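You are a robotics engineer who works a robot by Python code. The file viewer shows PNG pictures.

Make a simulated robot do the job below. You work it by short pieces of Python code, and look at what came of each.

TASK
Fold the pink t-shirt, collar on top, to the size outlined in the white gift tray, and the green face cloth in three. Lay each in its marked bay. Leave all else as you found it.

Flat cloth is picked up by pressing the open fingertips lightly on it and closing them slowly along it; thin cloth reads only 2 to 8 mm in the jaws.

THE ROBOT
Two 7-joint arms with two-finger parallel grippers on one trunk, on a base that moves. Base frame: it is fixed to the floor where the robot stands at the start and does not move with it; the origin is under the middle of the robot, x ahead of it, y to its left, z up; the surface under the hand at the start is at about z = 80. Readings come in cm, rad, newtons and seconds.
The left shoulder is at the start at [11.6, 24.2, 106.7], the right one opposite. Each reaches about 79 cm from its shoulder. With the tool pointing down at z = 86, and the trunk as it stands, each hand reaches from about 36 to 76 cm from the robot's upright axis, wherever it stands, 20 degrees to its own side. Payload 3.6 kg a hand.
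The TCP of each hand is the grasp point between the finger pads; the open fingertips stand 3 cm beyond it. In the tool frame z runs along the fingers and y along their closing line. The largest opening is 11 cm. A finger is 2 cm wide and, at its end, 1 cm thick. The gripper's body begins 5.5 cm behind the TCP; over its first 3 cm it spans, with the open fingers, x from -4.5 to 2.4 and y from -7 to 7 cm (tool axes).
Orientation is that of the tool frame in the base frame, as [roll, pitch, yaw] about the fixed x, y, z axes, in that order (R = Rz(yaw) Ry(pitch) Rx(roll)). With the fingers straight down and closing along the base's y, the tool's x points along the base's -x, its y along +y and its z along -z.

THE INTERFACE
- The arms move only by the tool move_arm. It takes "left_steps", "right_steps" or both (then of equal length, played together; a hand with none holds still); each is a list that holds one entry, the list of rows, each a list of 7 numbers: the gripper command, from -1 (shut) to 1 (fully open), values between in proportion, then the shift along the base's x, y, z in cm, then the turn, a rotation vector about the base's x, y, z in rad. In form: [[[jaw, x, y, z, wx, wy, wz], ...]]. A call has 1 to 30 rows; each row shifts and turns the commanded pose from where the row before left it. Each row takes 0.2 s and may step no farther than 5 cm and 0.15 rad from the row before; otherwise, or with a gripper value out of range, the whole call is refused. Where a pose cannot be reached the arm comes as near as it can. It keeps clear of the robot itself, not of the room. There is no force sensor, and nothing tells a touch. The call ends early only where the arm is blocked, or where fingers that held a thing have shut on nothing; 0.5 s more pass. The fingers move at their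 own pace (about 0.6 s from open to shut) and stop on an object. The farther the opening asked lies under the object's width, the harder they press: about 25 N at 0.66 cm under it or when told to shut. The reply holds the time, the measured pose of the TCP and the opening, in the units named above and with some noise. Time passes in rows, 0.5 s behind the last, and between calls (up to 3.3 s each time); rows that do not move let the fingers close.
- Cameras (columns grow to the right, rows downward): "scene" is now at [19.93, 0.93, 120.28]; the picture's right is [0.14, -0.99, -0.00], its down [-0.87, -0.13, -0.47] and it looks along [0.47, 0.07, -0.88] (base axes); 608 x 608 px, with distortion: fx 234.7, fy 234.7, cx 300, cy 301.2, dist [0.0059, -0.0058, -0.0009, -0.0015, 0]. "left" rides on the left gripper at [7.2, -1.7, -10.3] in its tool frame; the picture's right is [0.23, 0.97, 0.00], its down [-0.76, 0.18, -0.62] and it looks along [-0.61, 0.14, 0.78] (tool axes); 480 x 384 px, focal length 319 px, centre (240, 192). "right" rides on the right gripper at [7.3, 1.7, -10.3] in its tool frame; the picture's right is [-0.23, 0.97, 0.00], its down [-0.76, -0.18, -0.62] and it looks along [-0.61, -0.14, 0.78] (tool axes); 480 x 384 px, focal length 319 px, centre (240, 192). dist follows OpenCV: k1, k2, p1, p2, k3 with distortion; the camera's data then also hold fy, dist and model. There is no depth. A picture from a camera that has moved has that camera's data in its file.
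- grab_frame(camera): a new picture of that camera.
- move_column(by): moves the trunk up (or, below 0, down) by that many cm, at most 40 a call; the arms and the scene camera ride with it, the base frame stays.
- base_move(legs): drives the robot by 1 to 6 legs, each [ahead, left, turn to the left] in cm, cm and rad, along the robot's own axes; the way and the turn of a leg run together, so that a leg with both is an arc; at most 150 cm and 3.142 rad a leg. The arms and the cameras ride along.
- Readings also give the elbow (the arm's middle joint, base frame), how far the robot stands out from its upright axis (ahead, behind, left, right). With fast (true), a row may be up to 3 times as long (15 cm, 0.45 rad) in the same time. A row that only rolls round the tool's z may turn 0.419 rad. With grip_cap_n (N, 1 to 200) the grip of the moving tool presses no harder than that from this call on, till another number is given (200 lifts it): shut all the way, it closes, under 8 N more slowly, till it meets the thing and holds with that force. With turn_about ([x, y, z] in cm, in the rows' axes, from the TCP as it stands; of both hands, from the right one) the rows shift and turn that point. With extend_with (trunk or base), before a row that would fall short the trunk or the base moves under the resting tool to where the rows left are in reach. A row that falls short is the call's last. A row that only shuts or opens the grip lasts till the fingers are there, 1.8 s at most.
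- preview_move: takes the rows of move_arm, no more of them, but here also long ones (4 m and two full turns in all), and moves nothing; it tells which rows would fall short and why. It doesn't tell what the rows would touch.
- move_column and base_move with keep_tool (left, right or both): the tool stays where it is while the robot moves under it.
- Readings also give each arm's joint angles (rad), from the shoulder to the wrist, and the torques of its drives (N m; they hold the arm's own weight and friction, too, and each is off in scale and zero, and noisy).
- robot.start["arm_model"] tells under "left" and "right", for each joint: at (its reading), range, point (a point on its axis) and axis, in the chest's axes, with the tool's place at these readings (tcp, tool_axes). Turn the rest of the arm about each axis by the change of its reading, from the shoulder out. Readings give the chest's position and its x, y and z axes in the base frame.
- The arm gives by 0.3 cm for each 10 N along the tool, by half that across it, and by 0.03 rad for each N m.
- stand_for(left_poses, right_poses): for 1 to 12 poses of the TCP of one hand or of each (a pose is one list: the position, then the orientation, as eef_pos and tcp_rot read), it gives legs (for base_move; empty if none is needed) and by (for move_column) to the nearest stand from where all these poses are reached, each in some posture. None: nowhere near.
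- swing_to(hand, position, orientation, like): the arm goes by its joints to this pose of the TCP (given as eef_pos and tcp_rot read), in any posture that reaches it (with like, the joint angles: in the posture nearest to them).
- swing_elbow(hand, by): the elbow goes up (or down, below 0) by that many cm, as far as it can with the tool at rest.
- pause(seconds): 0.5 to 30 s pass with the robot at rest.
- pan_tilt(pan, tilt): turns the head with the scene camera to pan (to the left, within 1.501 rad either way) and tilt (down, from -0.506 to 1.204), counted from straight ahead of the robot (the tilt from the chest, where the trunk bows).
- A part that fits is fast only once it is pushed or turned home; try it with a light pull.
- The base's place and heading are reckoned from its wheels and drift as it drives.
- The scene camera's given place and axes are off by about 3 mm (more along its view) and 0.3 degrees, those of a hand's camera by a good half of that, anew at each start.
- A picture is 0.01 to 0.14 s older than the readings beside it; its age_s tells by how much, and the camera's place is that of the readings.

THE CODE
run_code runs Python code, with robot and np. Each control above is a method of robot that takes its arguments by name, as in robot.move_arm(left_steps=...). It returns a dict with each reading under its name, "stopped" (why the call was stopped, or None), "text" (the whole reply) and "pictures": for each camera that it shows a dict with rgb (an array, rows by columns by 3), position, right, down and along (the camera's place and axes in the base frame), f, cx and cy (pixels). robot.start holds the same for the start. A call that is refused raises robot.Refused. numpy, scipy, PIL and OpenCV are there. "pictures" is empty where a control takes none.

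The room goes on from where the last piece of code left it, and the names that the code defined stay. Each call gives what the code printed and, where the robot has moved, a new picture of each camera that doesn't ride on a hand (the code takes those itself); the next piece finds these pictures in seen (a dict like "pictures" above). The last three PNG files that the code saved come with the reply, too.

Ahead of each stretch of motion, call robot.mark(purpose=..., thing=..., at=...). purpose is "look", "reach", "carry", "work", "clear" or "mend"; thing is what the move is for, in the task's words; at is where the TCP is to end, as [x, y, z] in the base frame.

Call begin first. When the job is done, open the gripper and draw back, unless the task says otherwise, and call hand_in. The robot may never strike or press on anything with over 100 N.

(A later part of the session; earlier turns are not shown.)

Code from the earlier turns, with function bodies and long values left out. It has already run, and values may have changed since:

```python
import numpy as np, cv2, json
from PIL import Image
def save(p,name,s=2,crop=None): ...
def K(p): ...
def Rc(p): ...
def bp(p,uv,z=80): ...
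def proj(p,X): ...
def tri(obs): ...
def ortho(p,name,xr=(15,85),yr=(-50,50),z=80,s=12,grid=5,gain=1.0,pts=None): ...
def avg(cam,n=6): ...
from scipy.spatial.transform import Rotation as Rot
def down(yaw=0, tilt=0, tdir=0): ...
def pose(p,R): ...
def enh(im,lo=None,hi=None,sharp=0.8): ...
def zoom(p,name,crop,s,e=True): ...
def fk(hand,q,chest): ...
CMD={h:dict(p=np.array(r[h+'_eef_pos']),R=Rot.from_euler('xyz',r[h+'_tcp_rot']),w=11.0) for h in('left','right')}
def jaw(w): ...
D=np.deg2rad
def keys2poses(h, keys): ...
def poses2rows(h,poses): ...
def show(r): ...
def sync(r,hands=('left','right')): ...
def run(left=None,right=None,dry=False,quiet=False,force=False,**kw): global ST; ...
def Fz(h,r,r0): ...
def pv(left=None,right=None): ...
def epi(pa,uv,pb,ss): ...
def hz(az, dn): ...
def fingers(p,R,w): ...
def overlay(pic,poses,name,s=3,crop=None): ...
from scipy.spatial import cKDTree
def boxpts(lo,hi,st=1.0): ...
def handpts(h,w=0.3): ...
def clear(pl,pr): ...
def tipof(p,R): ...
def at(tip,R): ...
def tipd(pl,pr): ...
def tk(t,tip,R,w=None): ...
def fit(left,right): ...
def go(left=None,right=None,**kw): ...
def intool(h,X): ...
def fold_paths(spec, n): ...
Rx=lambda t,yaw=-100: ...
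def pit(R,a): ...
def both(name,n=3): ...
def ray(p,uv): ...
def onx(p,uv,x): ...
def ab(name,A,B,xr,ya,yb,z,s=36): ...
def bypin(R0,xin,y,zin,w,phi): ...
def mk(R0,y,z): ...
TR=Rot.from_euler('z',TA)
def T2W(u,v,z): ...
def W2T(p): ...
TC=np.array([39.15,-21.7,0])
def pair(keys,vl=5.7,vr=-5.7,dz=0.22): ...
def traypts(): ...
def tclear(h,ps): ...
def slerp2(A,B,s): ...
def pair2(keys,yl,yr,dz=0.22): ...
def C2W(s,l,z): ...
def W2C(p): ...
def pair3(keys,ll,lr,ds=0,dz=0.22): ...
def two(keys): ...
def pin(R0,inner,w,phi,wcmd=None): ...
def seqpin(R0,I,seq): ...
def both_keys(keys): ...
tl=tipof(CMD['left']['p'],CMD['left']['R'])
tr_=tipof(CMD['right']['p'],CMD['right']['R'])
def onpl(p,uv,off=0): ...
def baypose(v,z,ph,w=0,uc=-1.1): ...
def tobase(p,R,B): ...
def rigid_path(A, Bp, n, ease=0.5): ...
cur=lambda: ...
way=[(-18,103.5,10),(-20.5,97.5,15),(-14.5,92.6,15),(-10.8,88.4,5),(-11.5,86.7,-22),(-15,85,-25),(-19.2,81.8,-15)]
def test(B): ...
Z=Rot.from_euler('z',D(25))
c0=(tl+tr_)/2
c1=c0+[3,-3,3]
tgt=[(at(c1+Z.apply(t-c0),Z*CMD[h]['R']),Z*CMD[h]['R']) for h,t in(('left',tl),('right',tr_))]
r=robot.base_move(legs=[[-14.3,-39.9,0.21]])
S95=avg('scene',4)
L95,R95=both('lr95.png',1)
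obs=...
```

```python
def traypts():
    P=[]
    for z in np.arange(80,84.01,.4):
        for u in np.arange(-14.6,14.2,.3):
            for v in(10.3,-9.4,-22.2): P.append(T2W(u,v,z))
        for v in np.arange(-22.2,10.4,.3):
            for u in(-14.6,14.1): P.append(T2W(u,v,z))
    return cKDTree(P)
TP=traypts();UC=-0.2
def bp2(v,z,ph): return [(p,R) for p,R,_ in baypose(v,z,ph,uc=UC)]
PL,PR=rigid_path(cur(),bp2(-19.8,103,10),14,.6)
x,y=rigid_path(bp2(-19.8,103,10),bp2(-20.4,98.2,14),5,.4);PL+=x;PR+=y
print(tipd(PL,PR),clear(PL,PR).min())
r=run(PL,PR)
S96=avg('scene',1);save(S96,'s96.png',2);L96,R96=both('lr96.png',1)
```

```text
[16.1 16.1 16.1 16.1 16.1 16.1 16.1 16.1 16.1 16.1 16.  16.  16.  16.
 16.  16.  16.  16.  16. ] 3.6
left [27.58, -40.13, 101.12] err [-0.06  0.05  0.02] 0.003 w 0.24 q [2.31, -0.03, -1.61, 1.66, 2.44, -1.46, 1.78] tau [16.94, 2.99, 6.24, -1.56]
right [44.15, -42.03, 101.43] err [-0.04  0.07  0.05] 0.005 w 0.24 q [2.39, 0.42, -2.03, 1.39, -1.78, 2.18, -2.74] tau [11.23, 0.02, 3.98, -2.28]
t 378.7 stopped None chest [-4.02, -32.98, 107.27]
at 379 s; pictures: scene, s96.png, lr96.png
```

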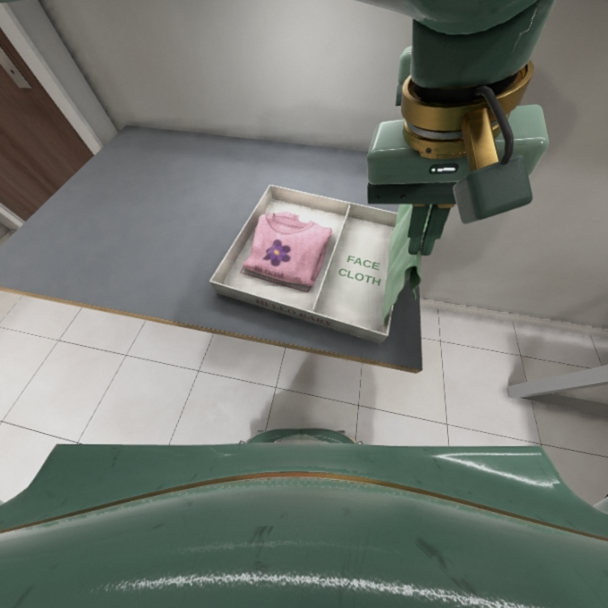

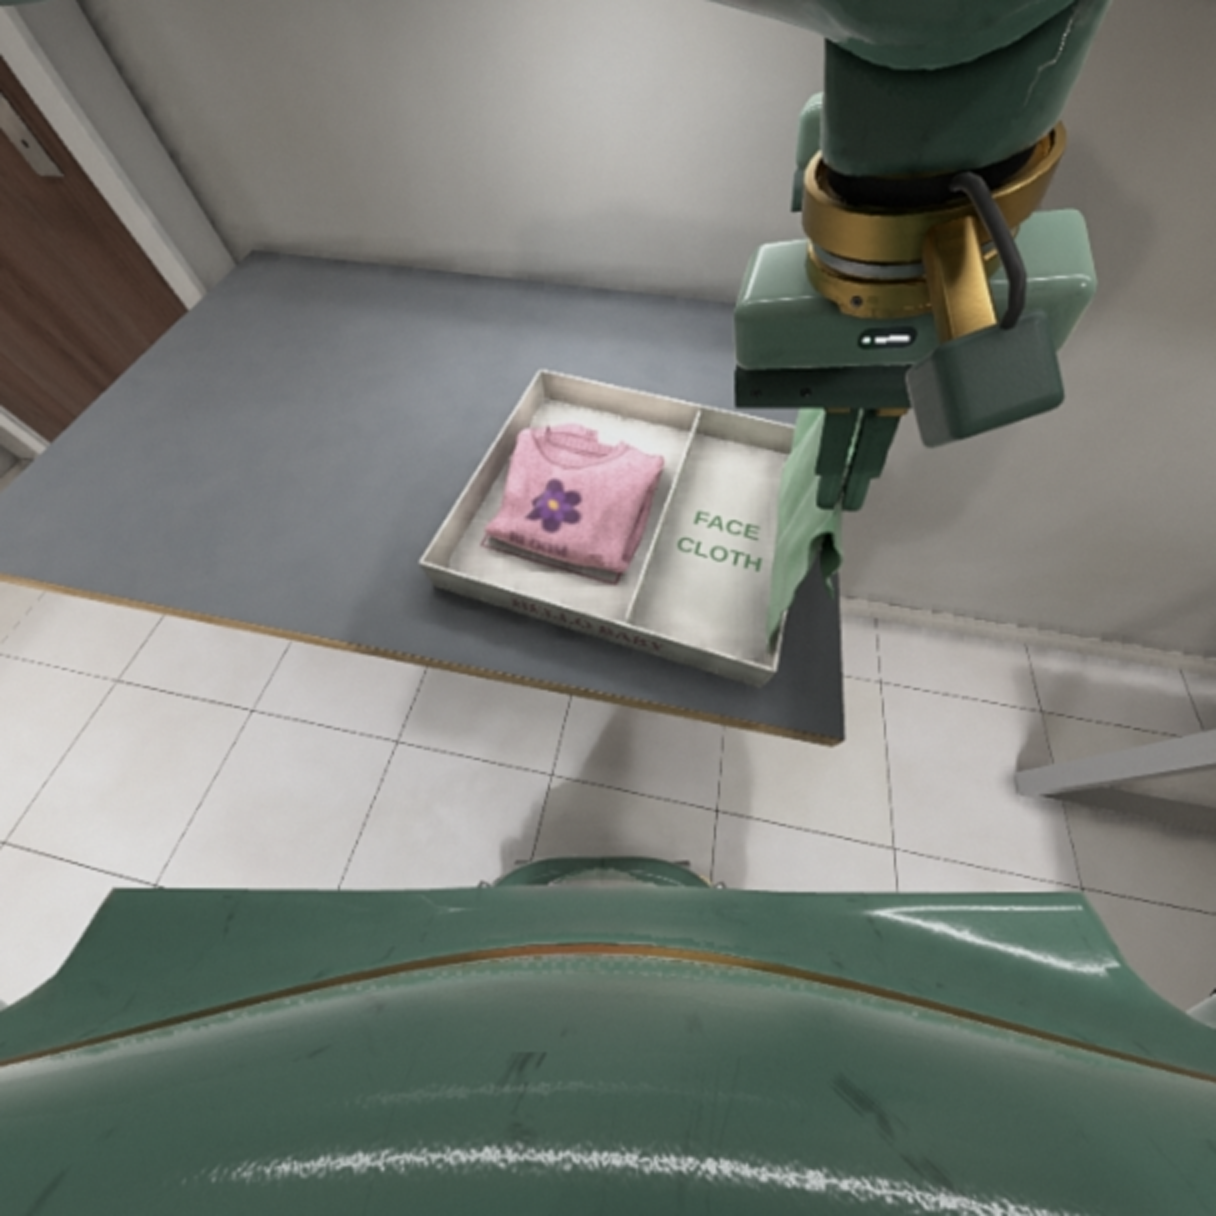

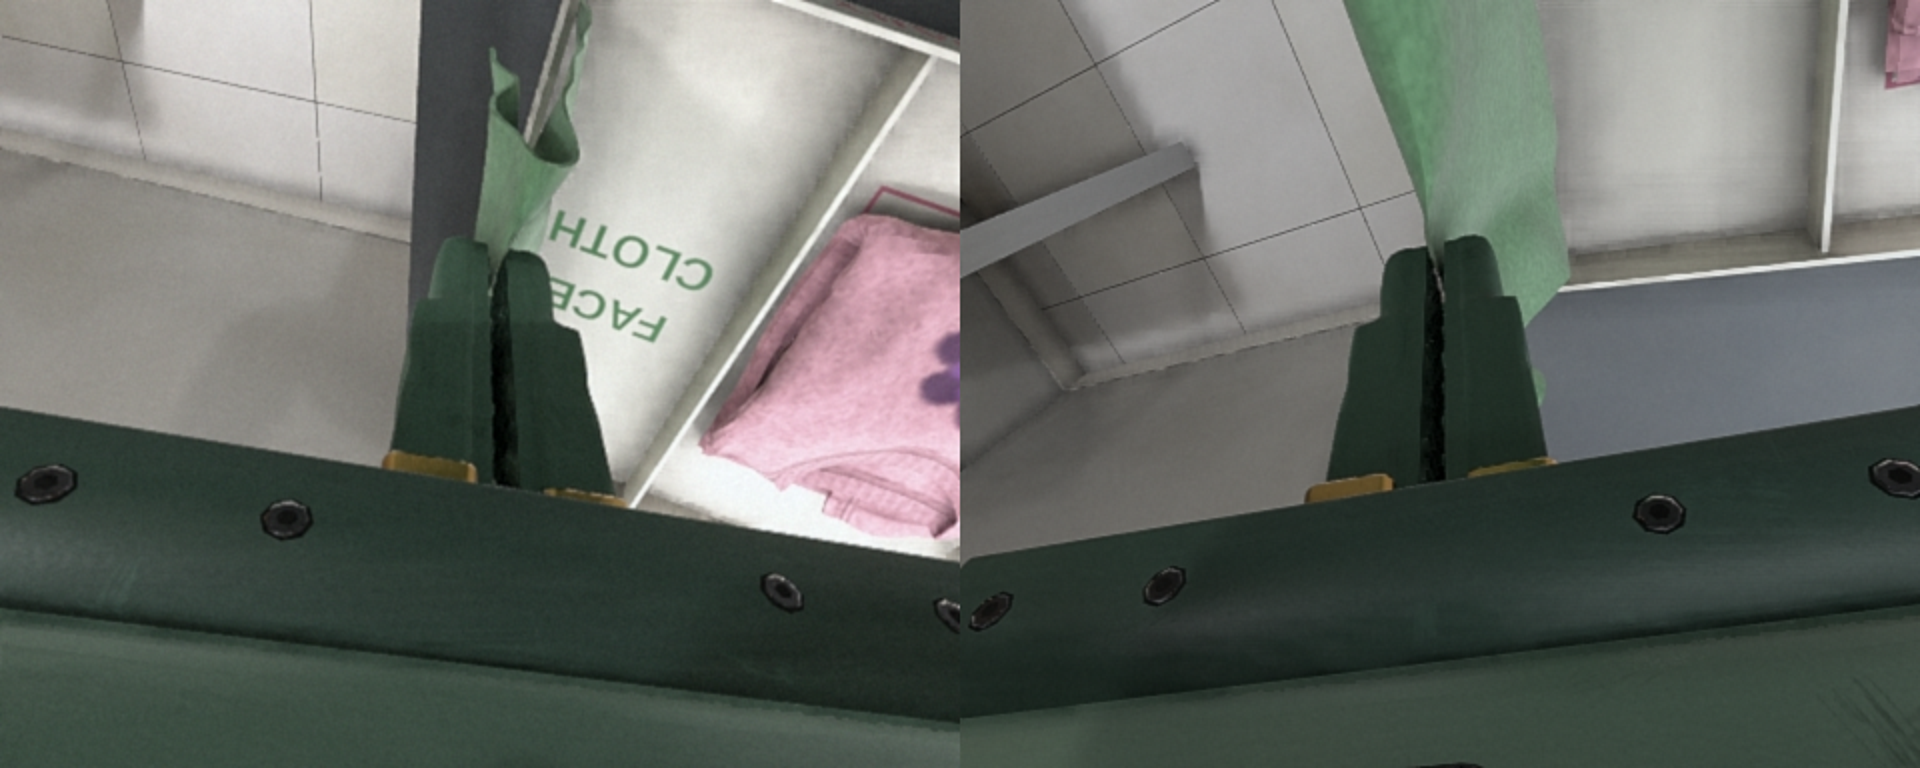

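```python
print(W2T(tri([(S96,(385,323)),(L96,(290,1))])[0]).round(1))
def baykeys(keys):
    kl=[];kr=[]
    for t,v,z,ph,*w in keys:
        a,b_=baypose(v,z,ph,uc=UC);w=w[0] if w else None
        kl.append((t,a[0],a[1],w));kr.append((t,b_[0],b_[1],w))
    return kl,kr
r=go(*baykeys([(2,-19.9,97.0,15),(5,-17.6,95.5,15),(9,-14.3,92.3,13),(13,-11.0,88.7,5)]))
S97=avg('scene',2);zoom(S97,'z97.png',(290,180,460,350),6);L97,R97=both('lr97.png',2)
```

```text
[-12.8 -21.4  84. ]
left [28.69, -31.35, 91.71] err [ 0.02 -0.05  0.03] 0.004 w 0.24 q [2.21, 0.12, -1.8, 1.87, 2.24, -1.43, 1.77] tau [18.86, 1.51, 6.16, -1.04]
right [45.26, -33.26, 92.08] err [ 0.05 -0.05  0.12] 0.004 w 0.24 q [2.11, 0.29, -1.88, 1.27, -1.76, 1.9, -2.51] tau [12.29, 0.84, 4.39, -1.55]
t 382.2 stopped None chest [-4.0, -33.01, 107.27]
at 383 s; pictures: scene, z97.png, lr97.png
```

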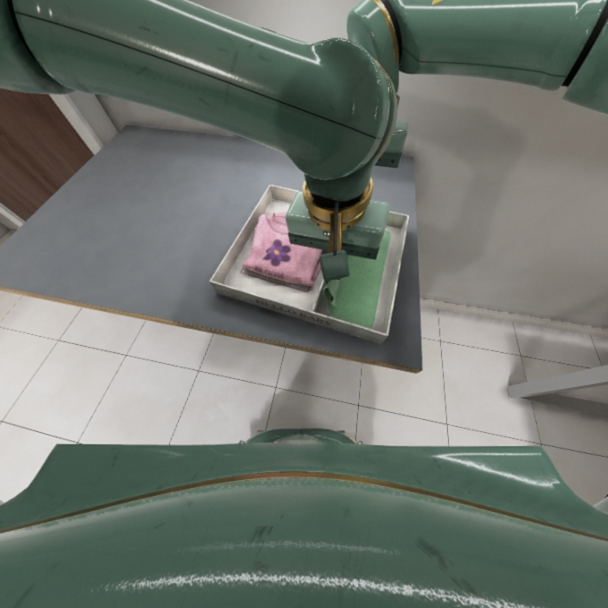

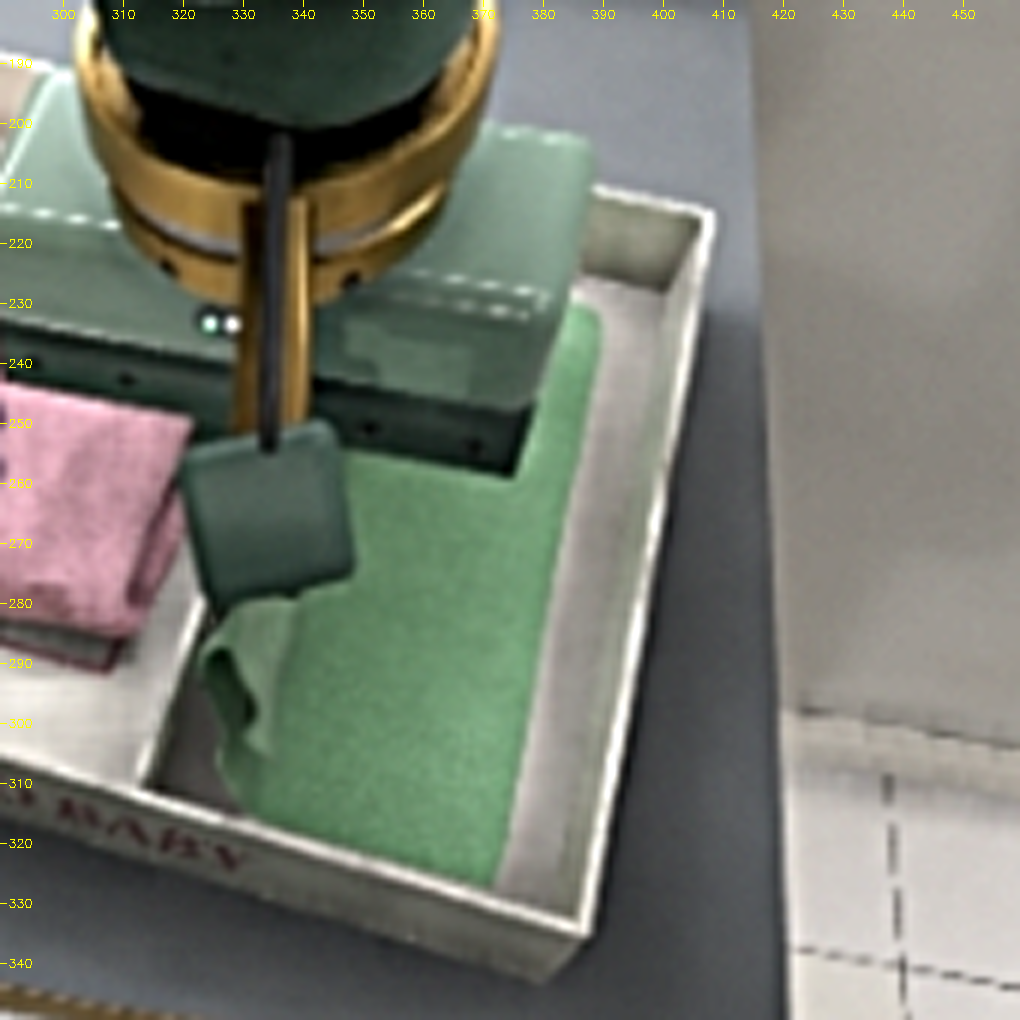

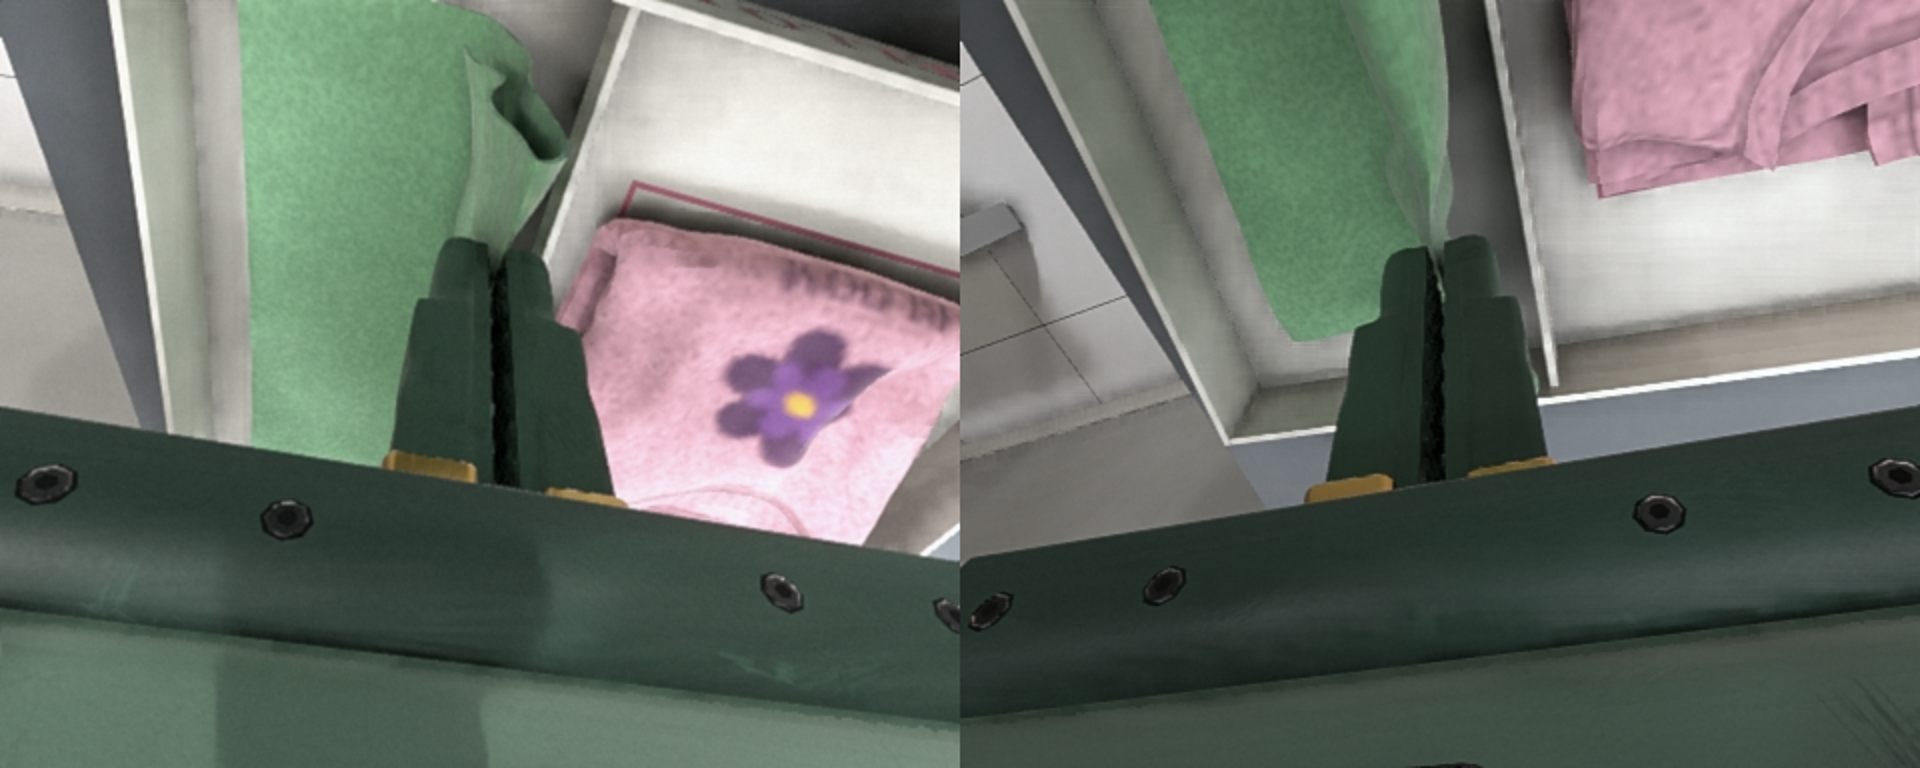

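```python
def orthoT(p,ur,vr,z,s):
    H=int((ur[1]-ur[0])*s);W=int((vr[1]-vr[0])*s)
    U,V=np.meshgrid(ur[1]-(np.arange(H)+.5)/s,vr[1]-(np.arange(W)+.5)/s,indexing='ij')
    P=TC+TR.apply(np.c_[U.ravel(),V.ravel(),np.full(U.size,z)])
    uv=proj(p,P).reshape(H,W,2).astype(np.float32);im=cv2.remap(np.ascontiguousarray(p['rgb']),uv[...,0],uv[...,1],cv2.INTER_CUBIC).astype(np.uint8);ov=im.copy()
    for u in range(int(np.ceil(ur[0]/2))*2,int(ur[1])+1,2):
        y=int((ur[1]-u)*s);cv2.line(ov,(0,y),(W,y),(255,255,0),1);[cv2.putText(q,str(u),(2,y-2),0,.42,(255,255,0),1) for q in(im,ov)]
    for v in range(int(np.ceil(vr[0]/2))*2,int(vr[1])+1,2):
        x=int((vr[1]-v)*s);cv2.line(ov,(x,0),(x,H),(255,255,0),1);[cv2.putText(q,str(v),(x+2,12),0,.42,(255,255,0),1) for q in(im,ov)]
    return cv2.addWeighted(im,.75,ov,.25,0)
def three(name,pics,z,ur=(-17,17),vr=(-25,-6),s=26): Image.fromarray(np.hstack([orthoT(p,ur,vr,z,s) for p in pics])).save(name)
three('t.png',[S97,L97,R97],80.35)
print('rimL',[W2T(bp(L97,uv,83.8)).round(1).tolist() for uv in [(58,0),(84,210)]],'rimR',[W2T(bp(R97,uv,83.8)).round(1).tolist() for uv in [(23,0),(134,220)]])
print('short corner',W2T(tri([(L97,(233,23)),(S97,(333,305))])[0]).round(1))
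```

```text
rimL [[-11.3, -21.8, 83.8], [4.6, -21.9, 83.8]] rimR [[-1.4, -22.3, 83.8], [14.0, -22.1, 83.8]]
short corner [-12.9 -12.6  85. ]
at 383 s; pictures: t.png
```

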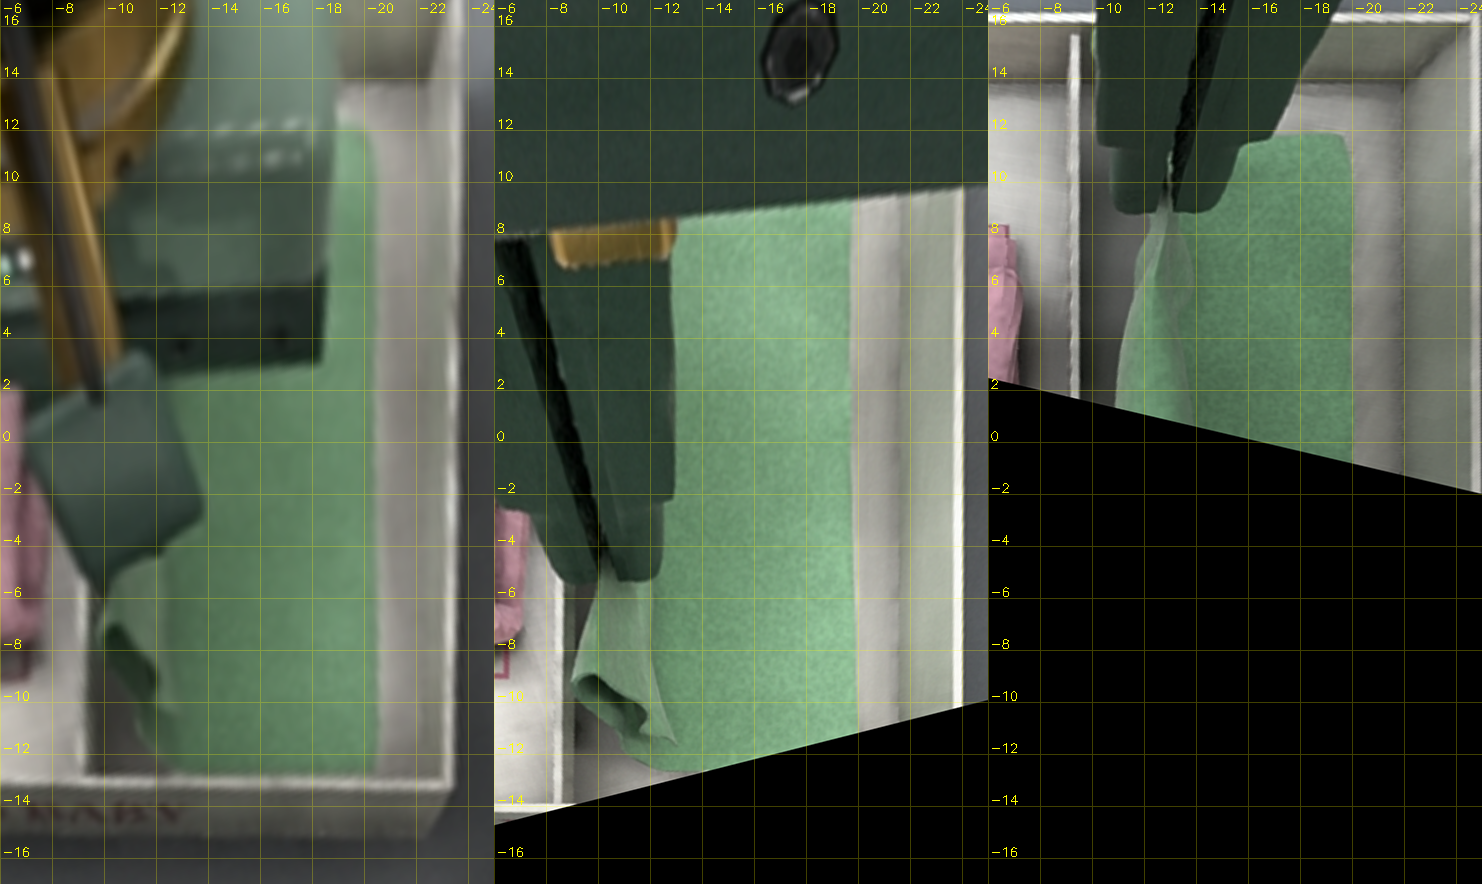

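```python
robot.mark(purpose='work',thing='green face cloth',at=baypose(-18.4,81.8,-12,uc=UC)[0][0].tolist())
r=go(*baykeys([(5,-11.7,87.1,-24),(7,-12.6,86.2,-30),(10,-14.8,85.2,-30)]))
S98=avg('scene',2);zoom(S98,'z98.png',(290,220,430,350),7);L98,R98=both('lr98.png',2);zoom(L98,'zl98.png',(140,0,340,140),6)
```

```text
left [27.98, -36.81, 87.84] err [-0.05  0.01  0.05] 0.003 w 0.24 q [2.05, -0.41, -1.82, 1.42, 2.49, -2.24, 2.24] tau [15.58, 2.21, 5.45, -0.54]
right [44.56, -38.67, 88.16] err [-0.02  0.05  0.09] 0.002 w 0.24 q [1.79, 0.82, -1.57, 1.69, -1.63, 1.32, -2.45] tau [10.3, -0.41, 4.98, -0.12]
t 385.4 stopped None chest [-4.04, -33.0, 107.32]
at 385 s; pictures: scene, z98.png, lr98.png, zl98.png
```

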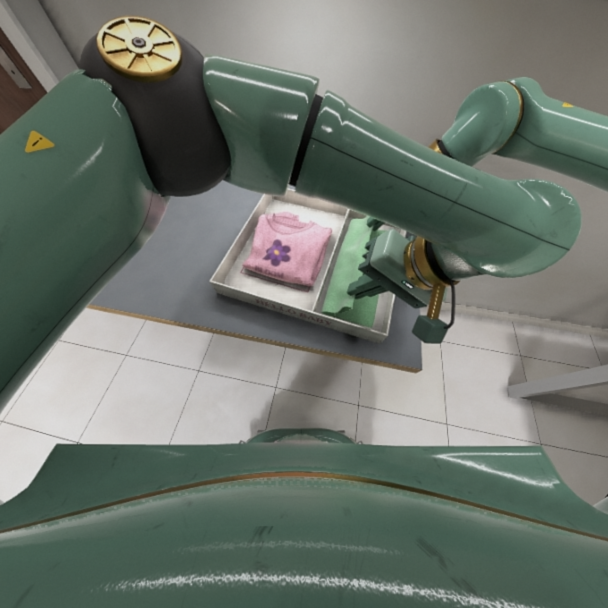

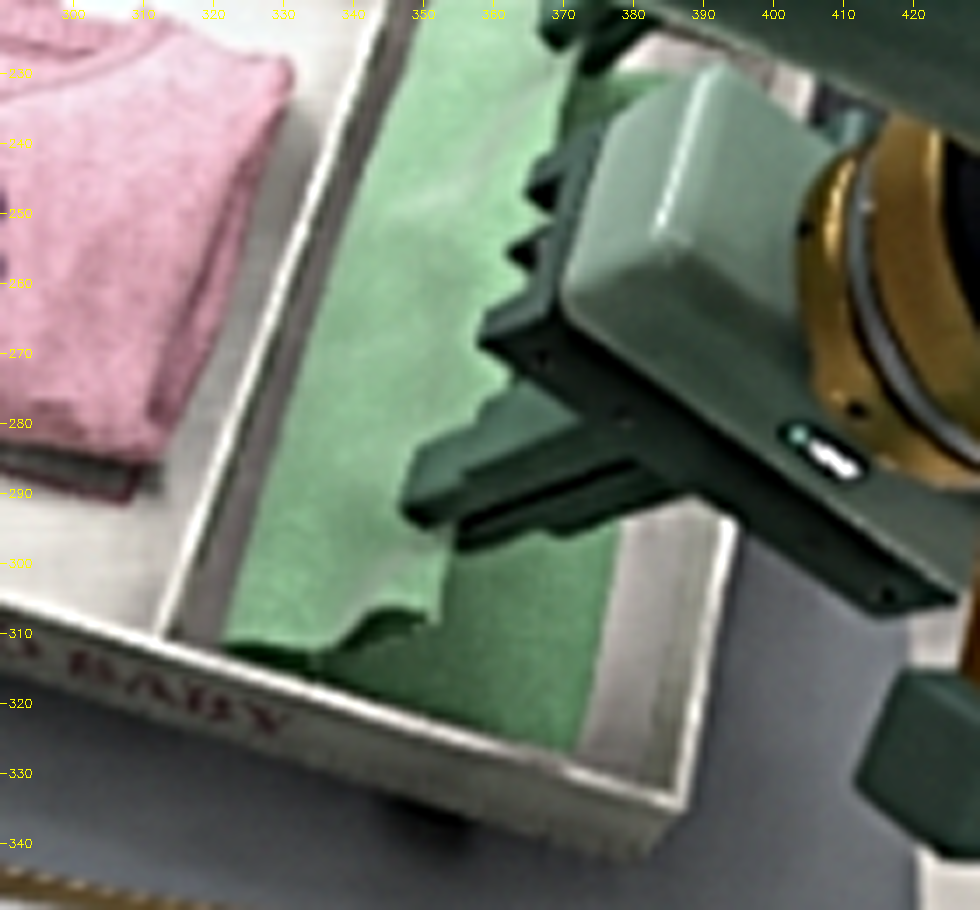

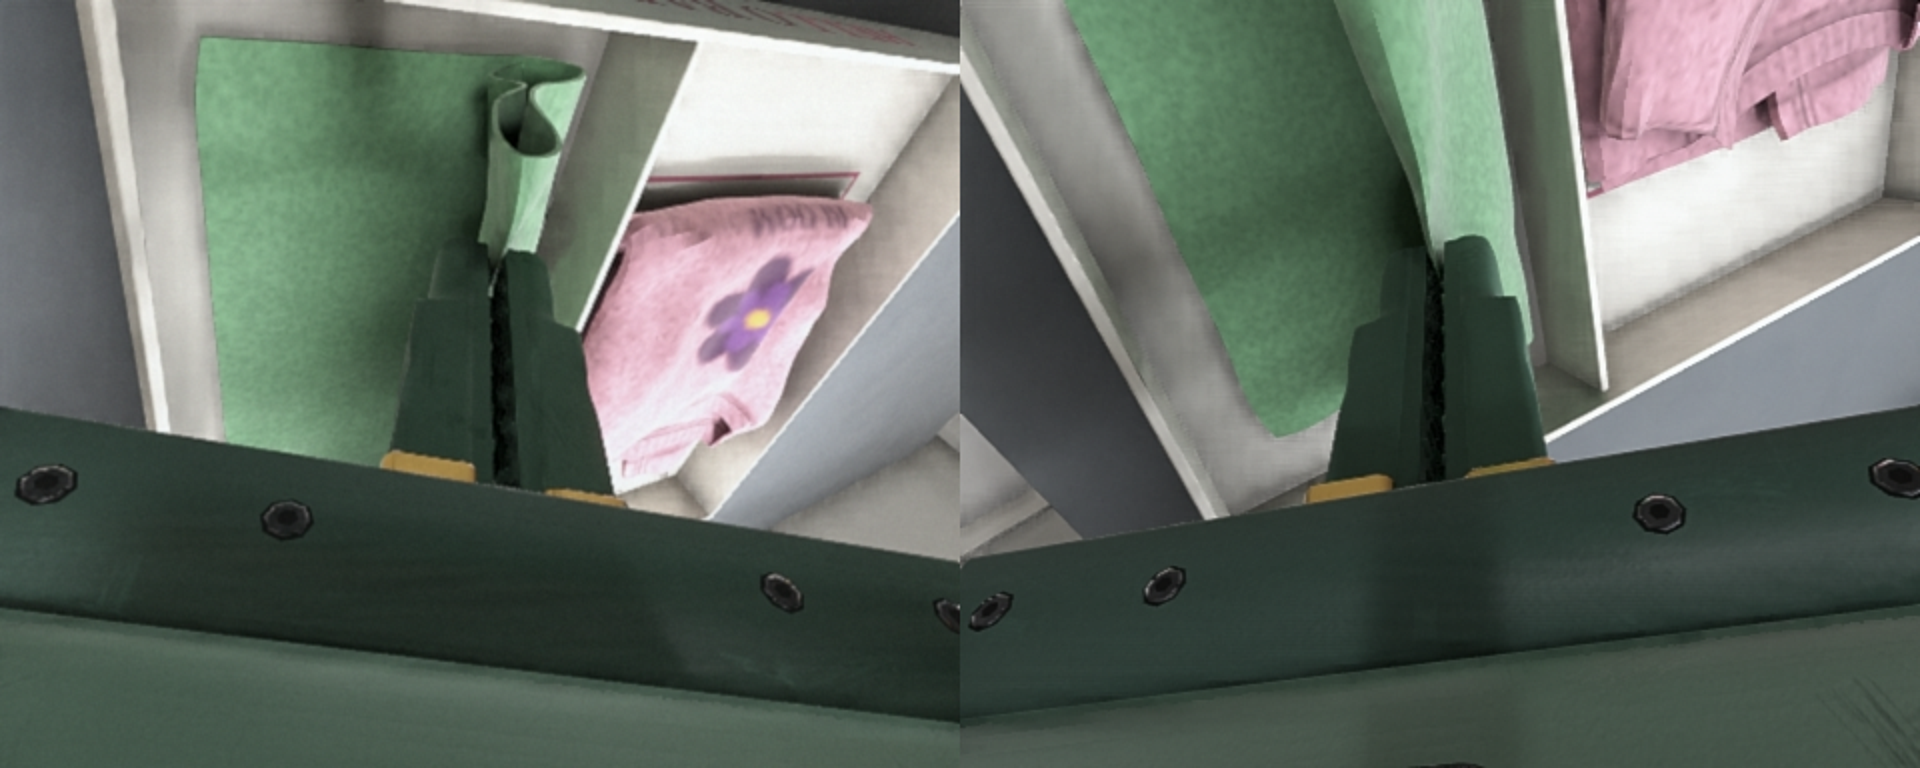

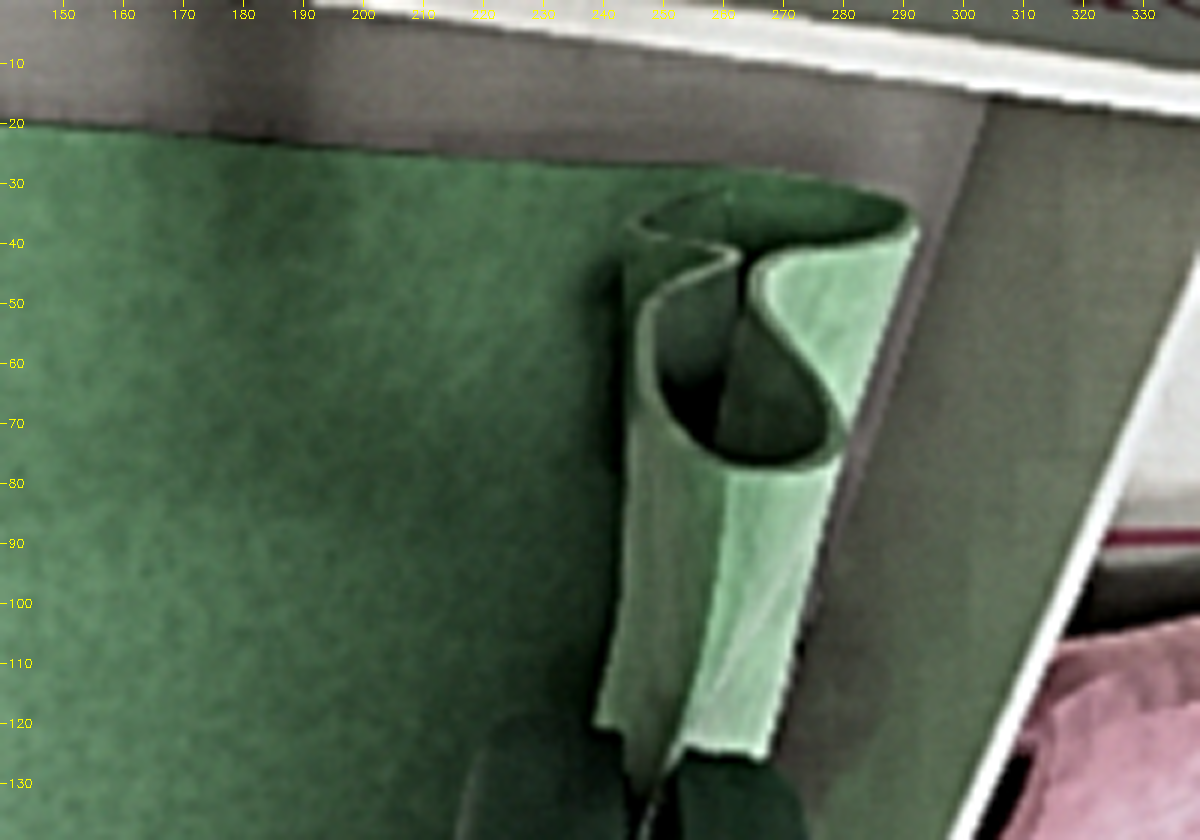

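```python
keys=[(4,-17.1,84.1,-24),(8,-18.5,81.9,-14)]
pl,pr=fit(*baykeys(keys));print(tclear('left',pl),tclear('right',pr))
r=run(pl,pr)
S99=avg('scene',2);L99,R99=both('lr99.png',2);zoom(L99,'zl99.png',(170,0,400,140),5);three('t.png',[S99,L99,R99],80.6)
```

```text
[4.5 4.2 3.4 2.8 2.3 1.8 1.3 1.2] [4.5 4.3 3.5 2.9 2.4 1.8 1.4 1.3]
left [27.63, -39.67, 84.81] err [-0.06  0.06  0.01] 0.003 w 0.24 q [1.84, -0.32, -1.69, 1.48, 2.2, -2.08, 2.18] tau [16.88, -0.06, 6.14, 0.87]
right [44.21, -41.6, 85.13] err [-0.03  0.04  0.05] 0.004 w 0.24 q [1.87, 0.76, -1.72, 1.66, -1.78, 1.5, -2.43] tau [11.25, -0.37, 5.04, -0.23]
t 387.6 stopped None chest [-4.05, -33.0, 107.37]
at 388 s; pictures: scene, lr99.png, zl99.png, t.png
```

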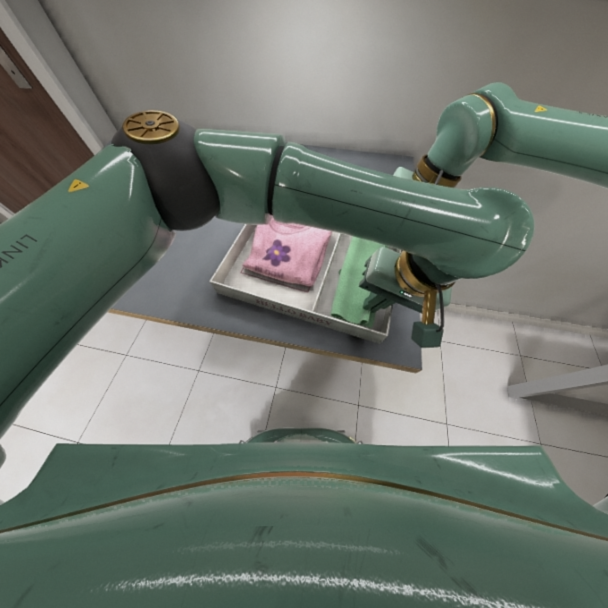

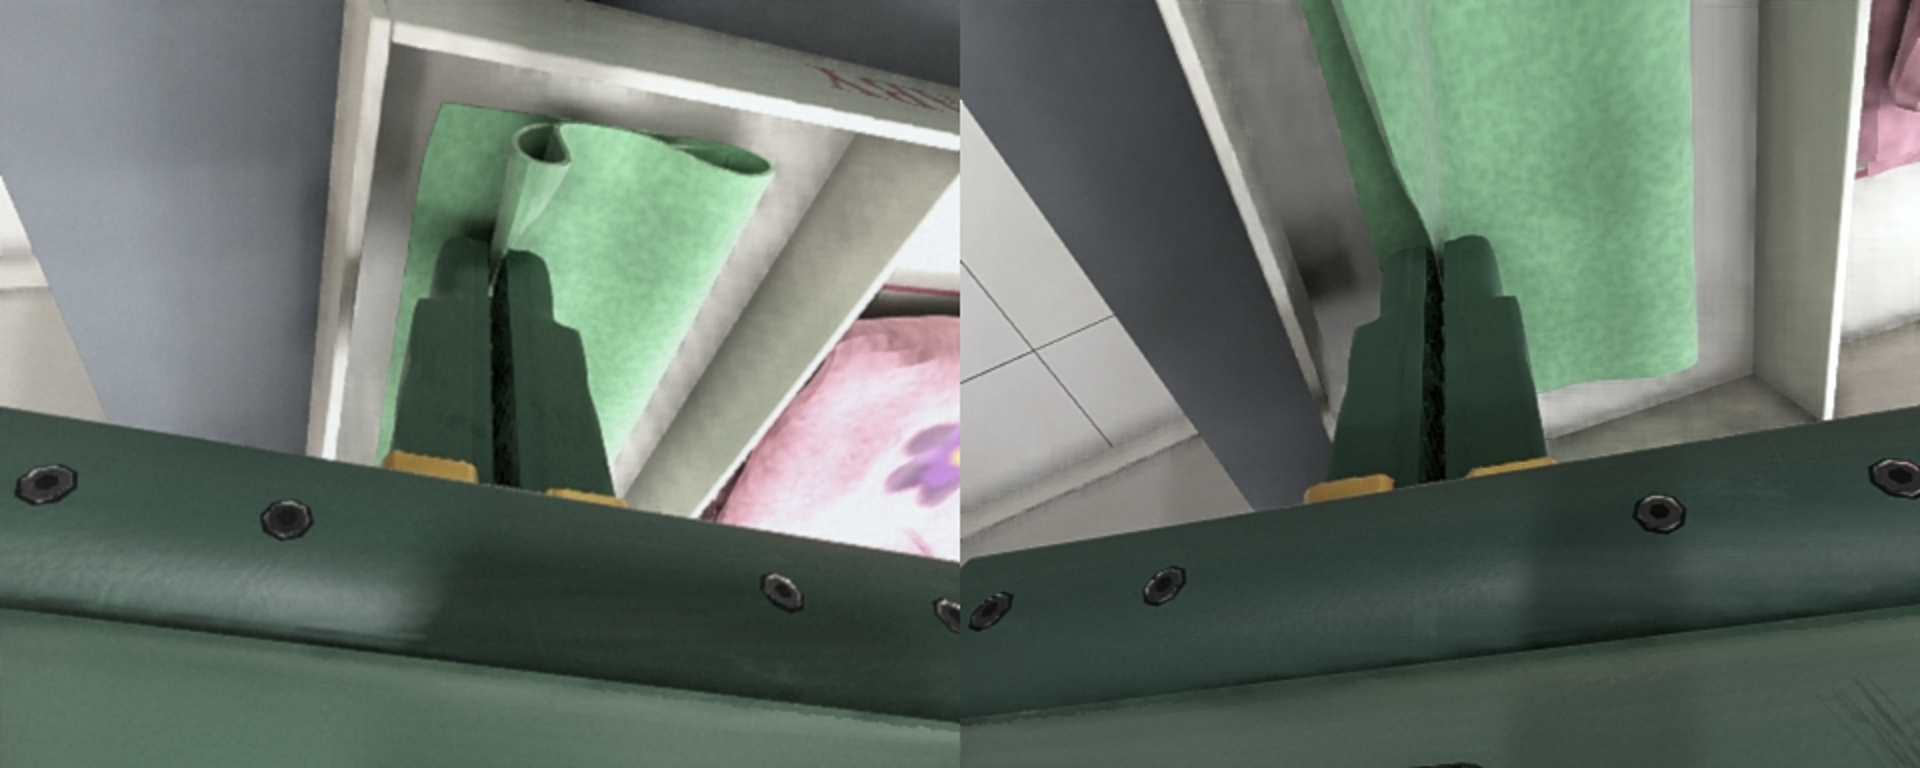

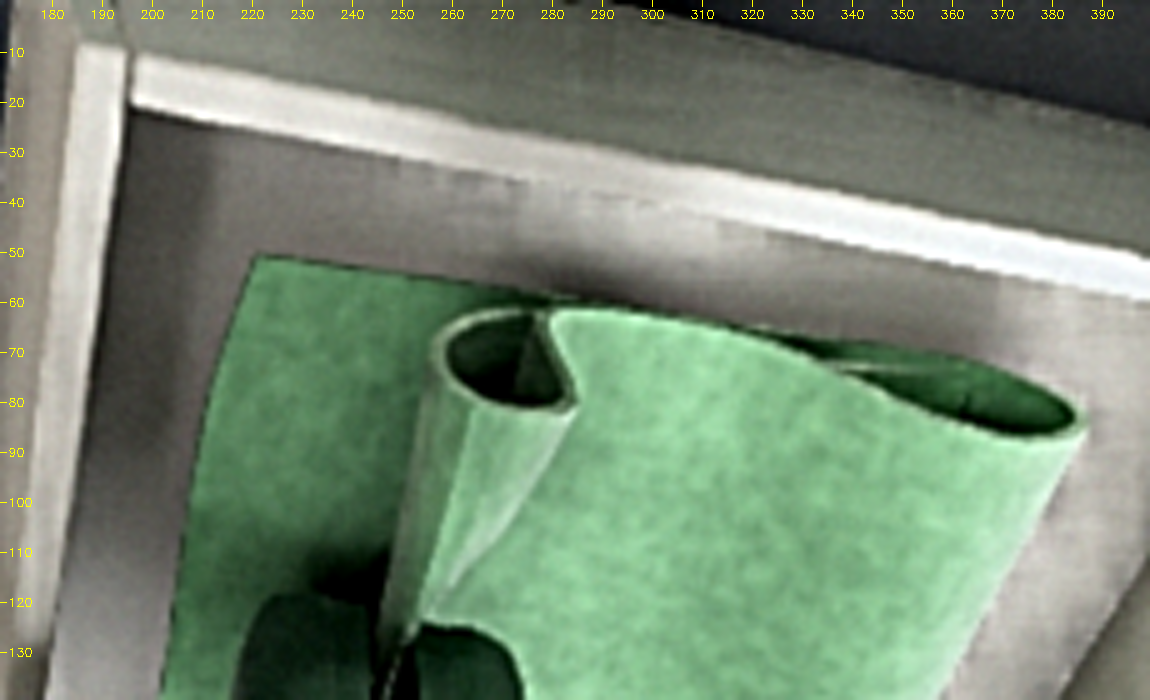

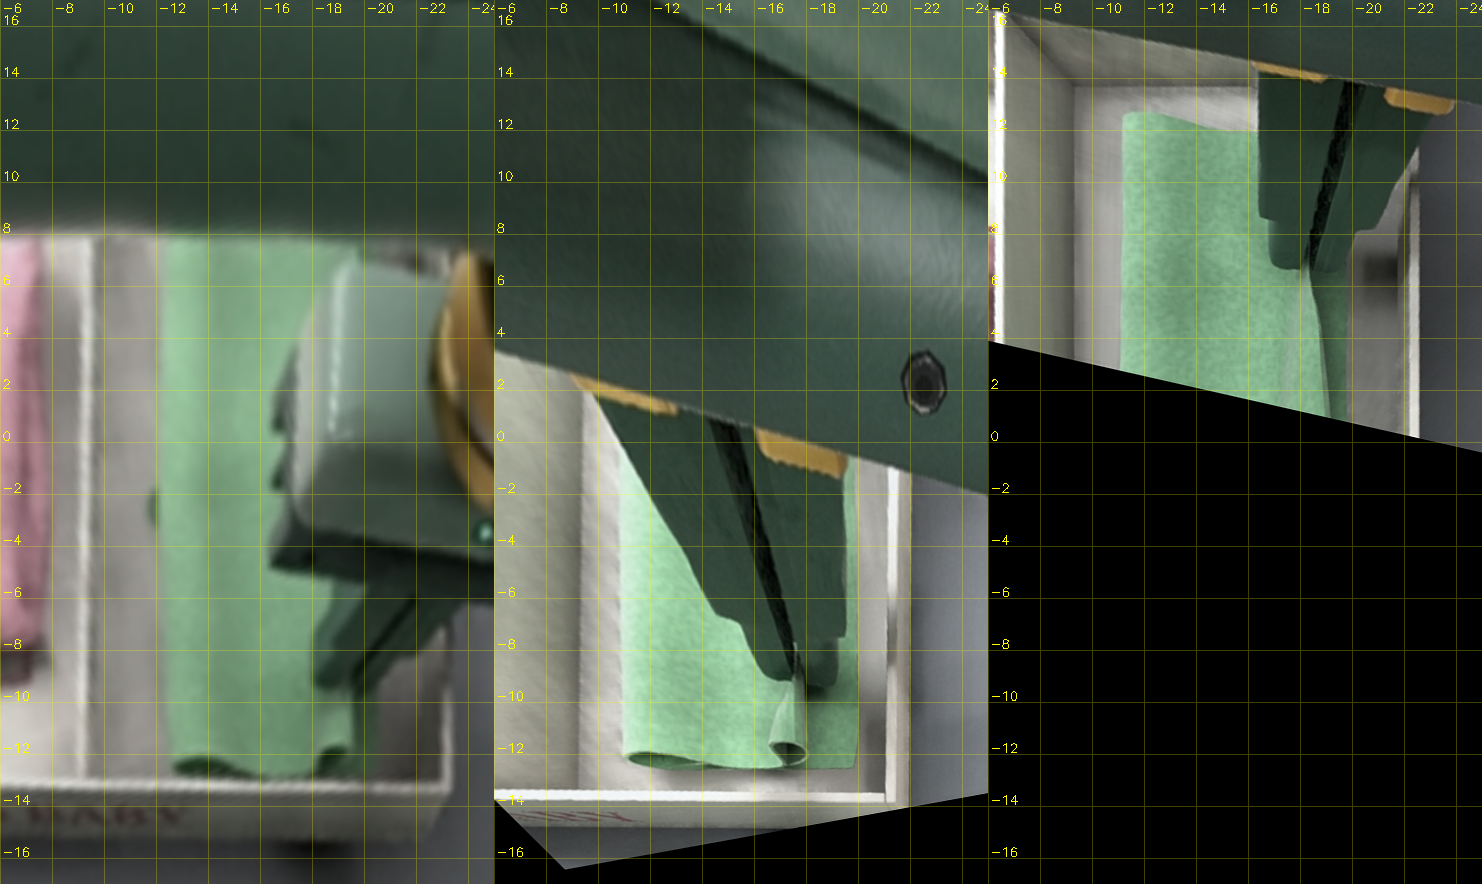

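```python
robot.mark(purpose='clear',thing='green face cloth',at=baypose(-20,90,0,uc=UC)[0][0].tolist())
keys=[(1,-18.55,81.85,-13,0.3),(3,-18.8,81.8,-6,1.5),(6,-19.2,82.6,1,1.5),(9,-20.0,85.0,5,1.8),(12,-20.3,89,3,2.5)]
pl,pr=fit(*baykeys(keys));print(tclear('left',pl),tclear('right',pr))
r=run(pl,pr)
S100=avg('scene',2);L100,R100=both('lr100.png',2);three('t.png',[S100,L100,R100],80.8)
```

```text
[1.2 1.2 0.9 0.9 0.8 0.8 0.5 0.2 1.2 2.6 4.2 5. ] [1.2 1.2 1.  0.9 0.9 0.7 0.5 0.4 1.4 2.8 4.5 5.3]
left [27.51, -40.62, 92.04] err [-0.08  0.02  0.05] 0.002 w 2.48 q [1.88, -0.17, -1.46, 1.63, 2.19, -1.96, 2.13] tau [18.03, 0.96, 6.39, 0.89]
right [44.13, -42.54, 92.31] err [-0.    0.02  0.04] 0.002 w 2.48 q [2.14, 0.61, -1.86, 1.57, -1.82, 1.88, -2.52] tau [11.41, -1.21, 4.51, -1.47]
t 390.4 stopped None chest [-4.02, -32.99, 107.23]
at 390 s; pictures: scene, lr100.png, t.png
```

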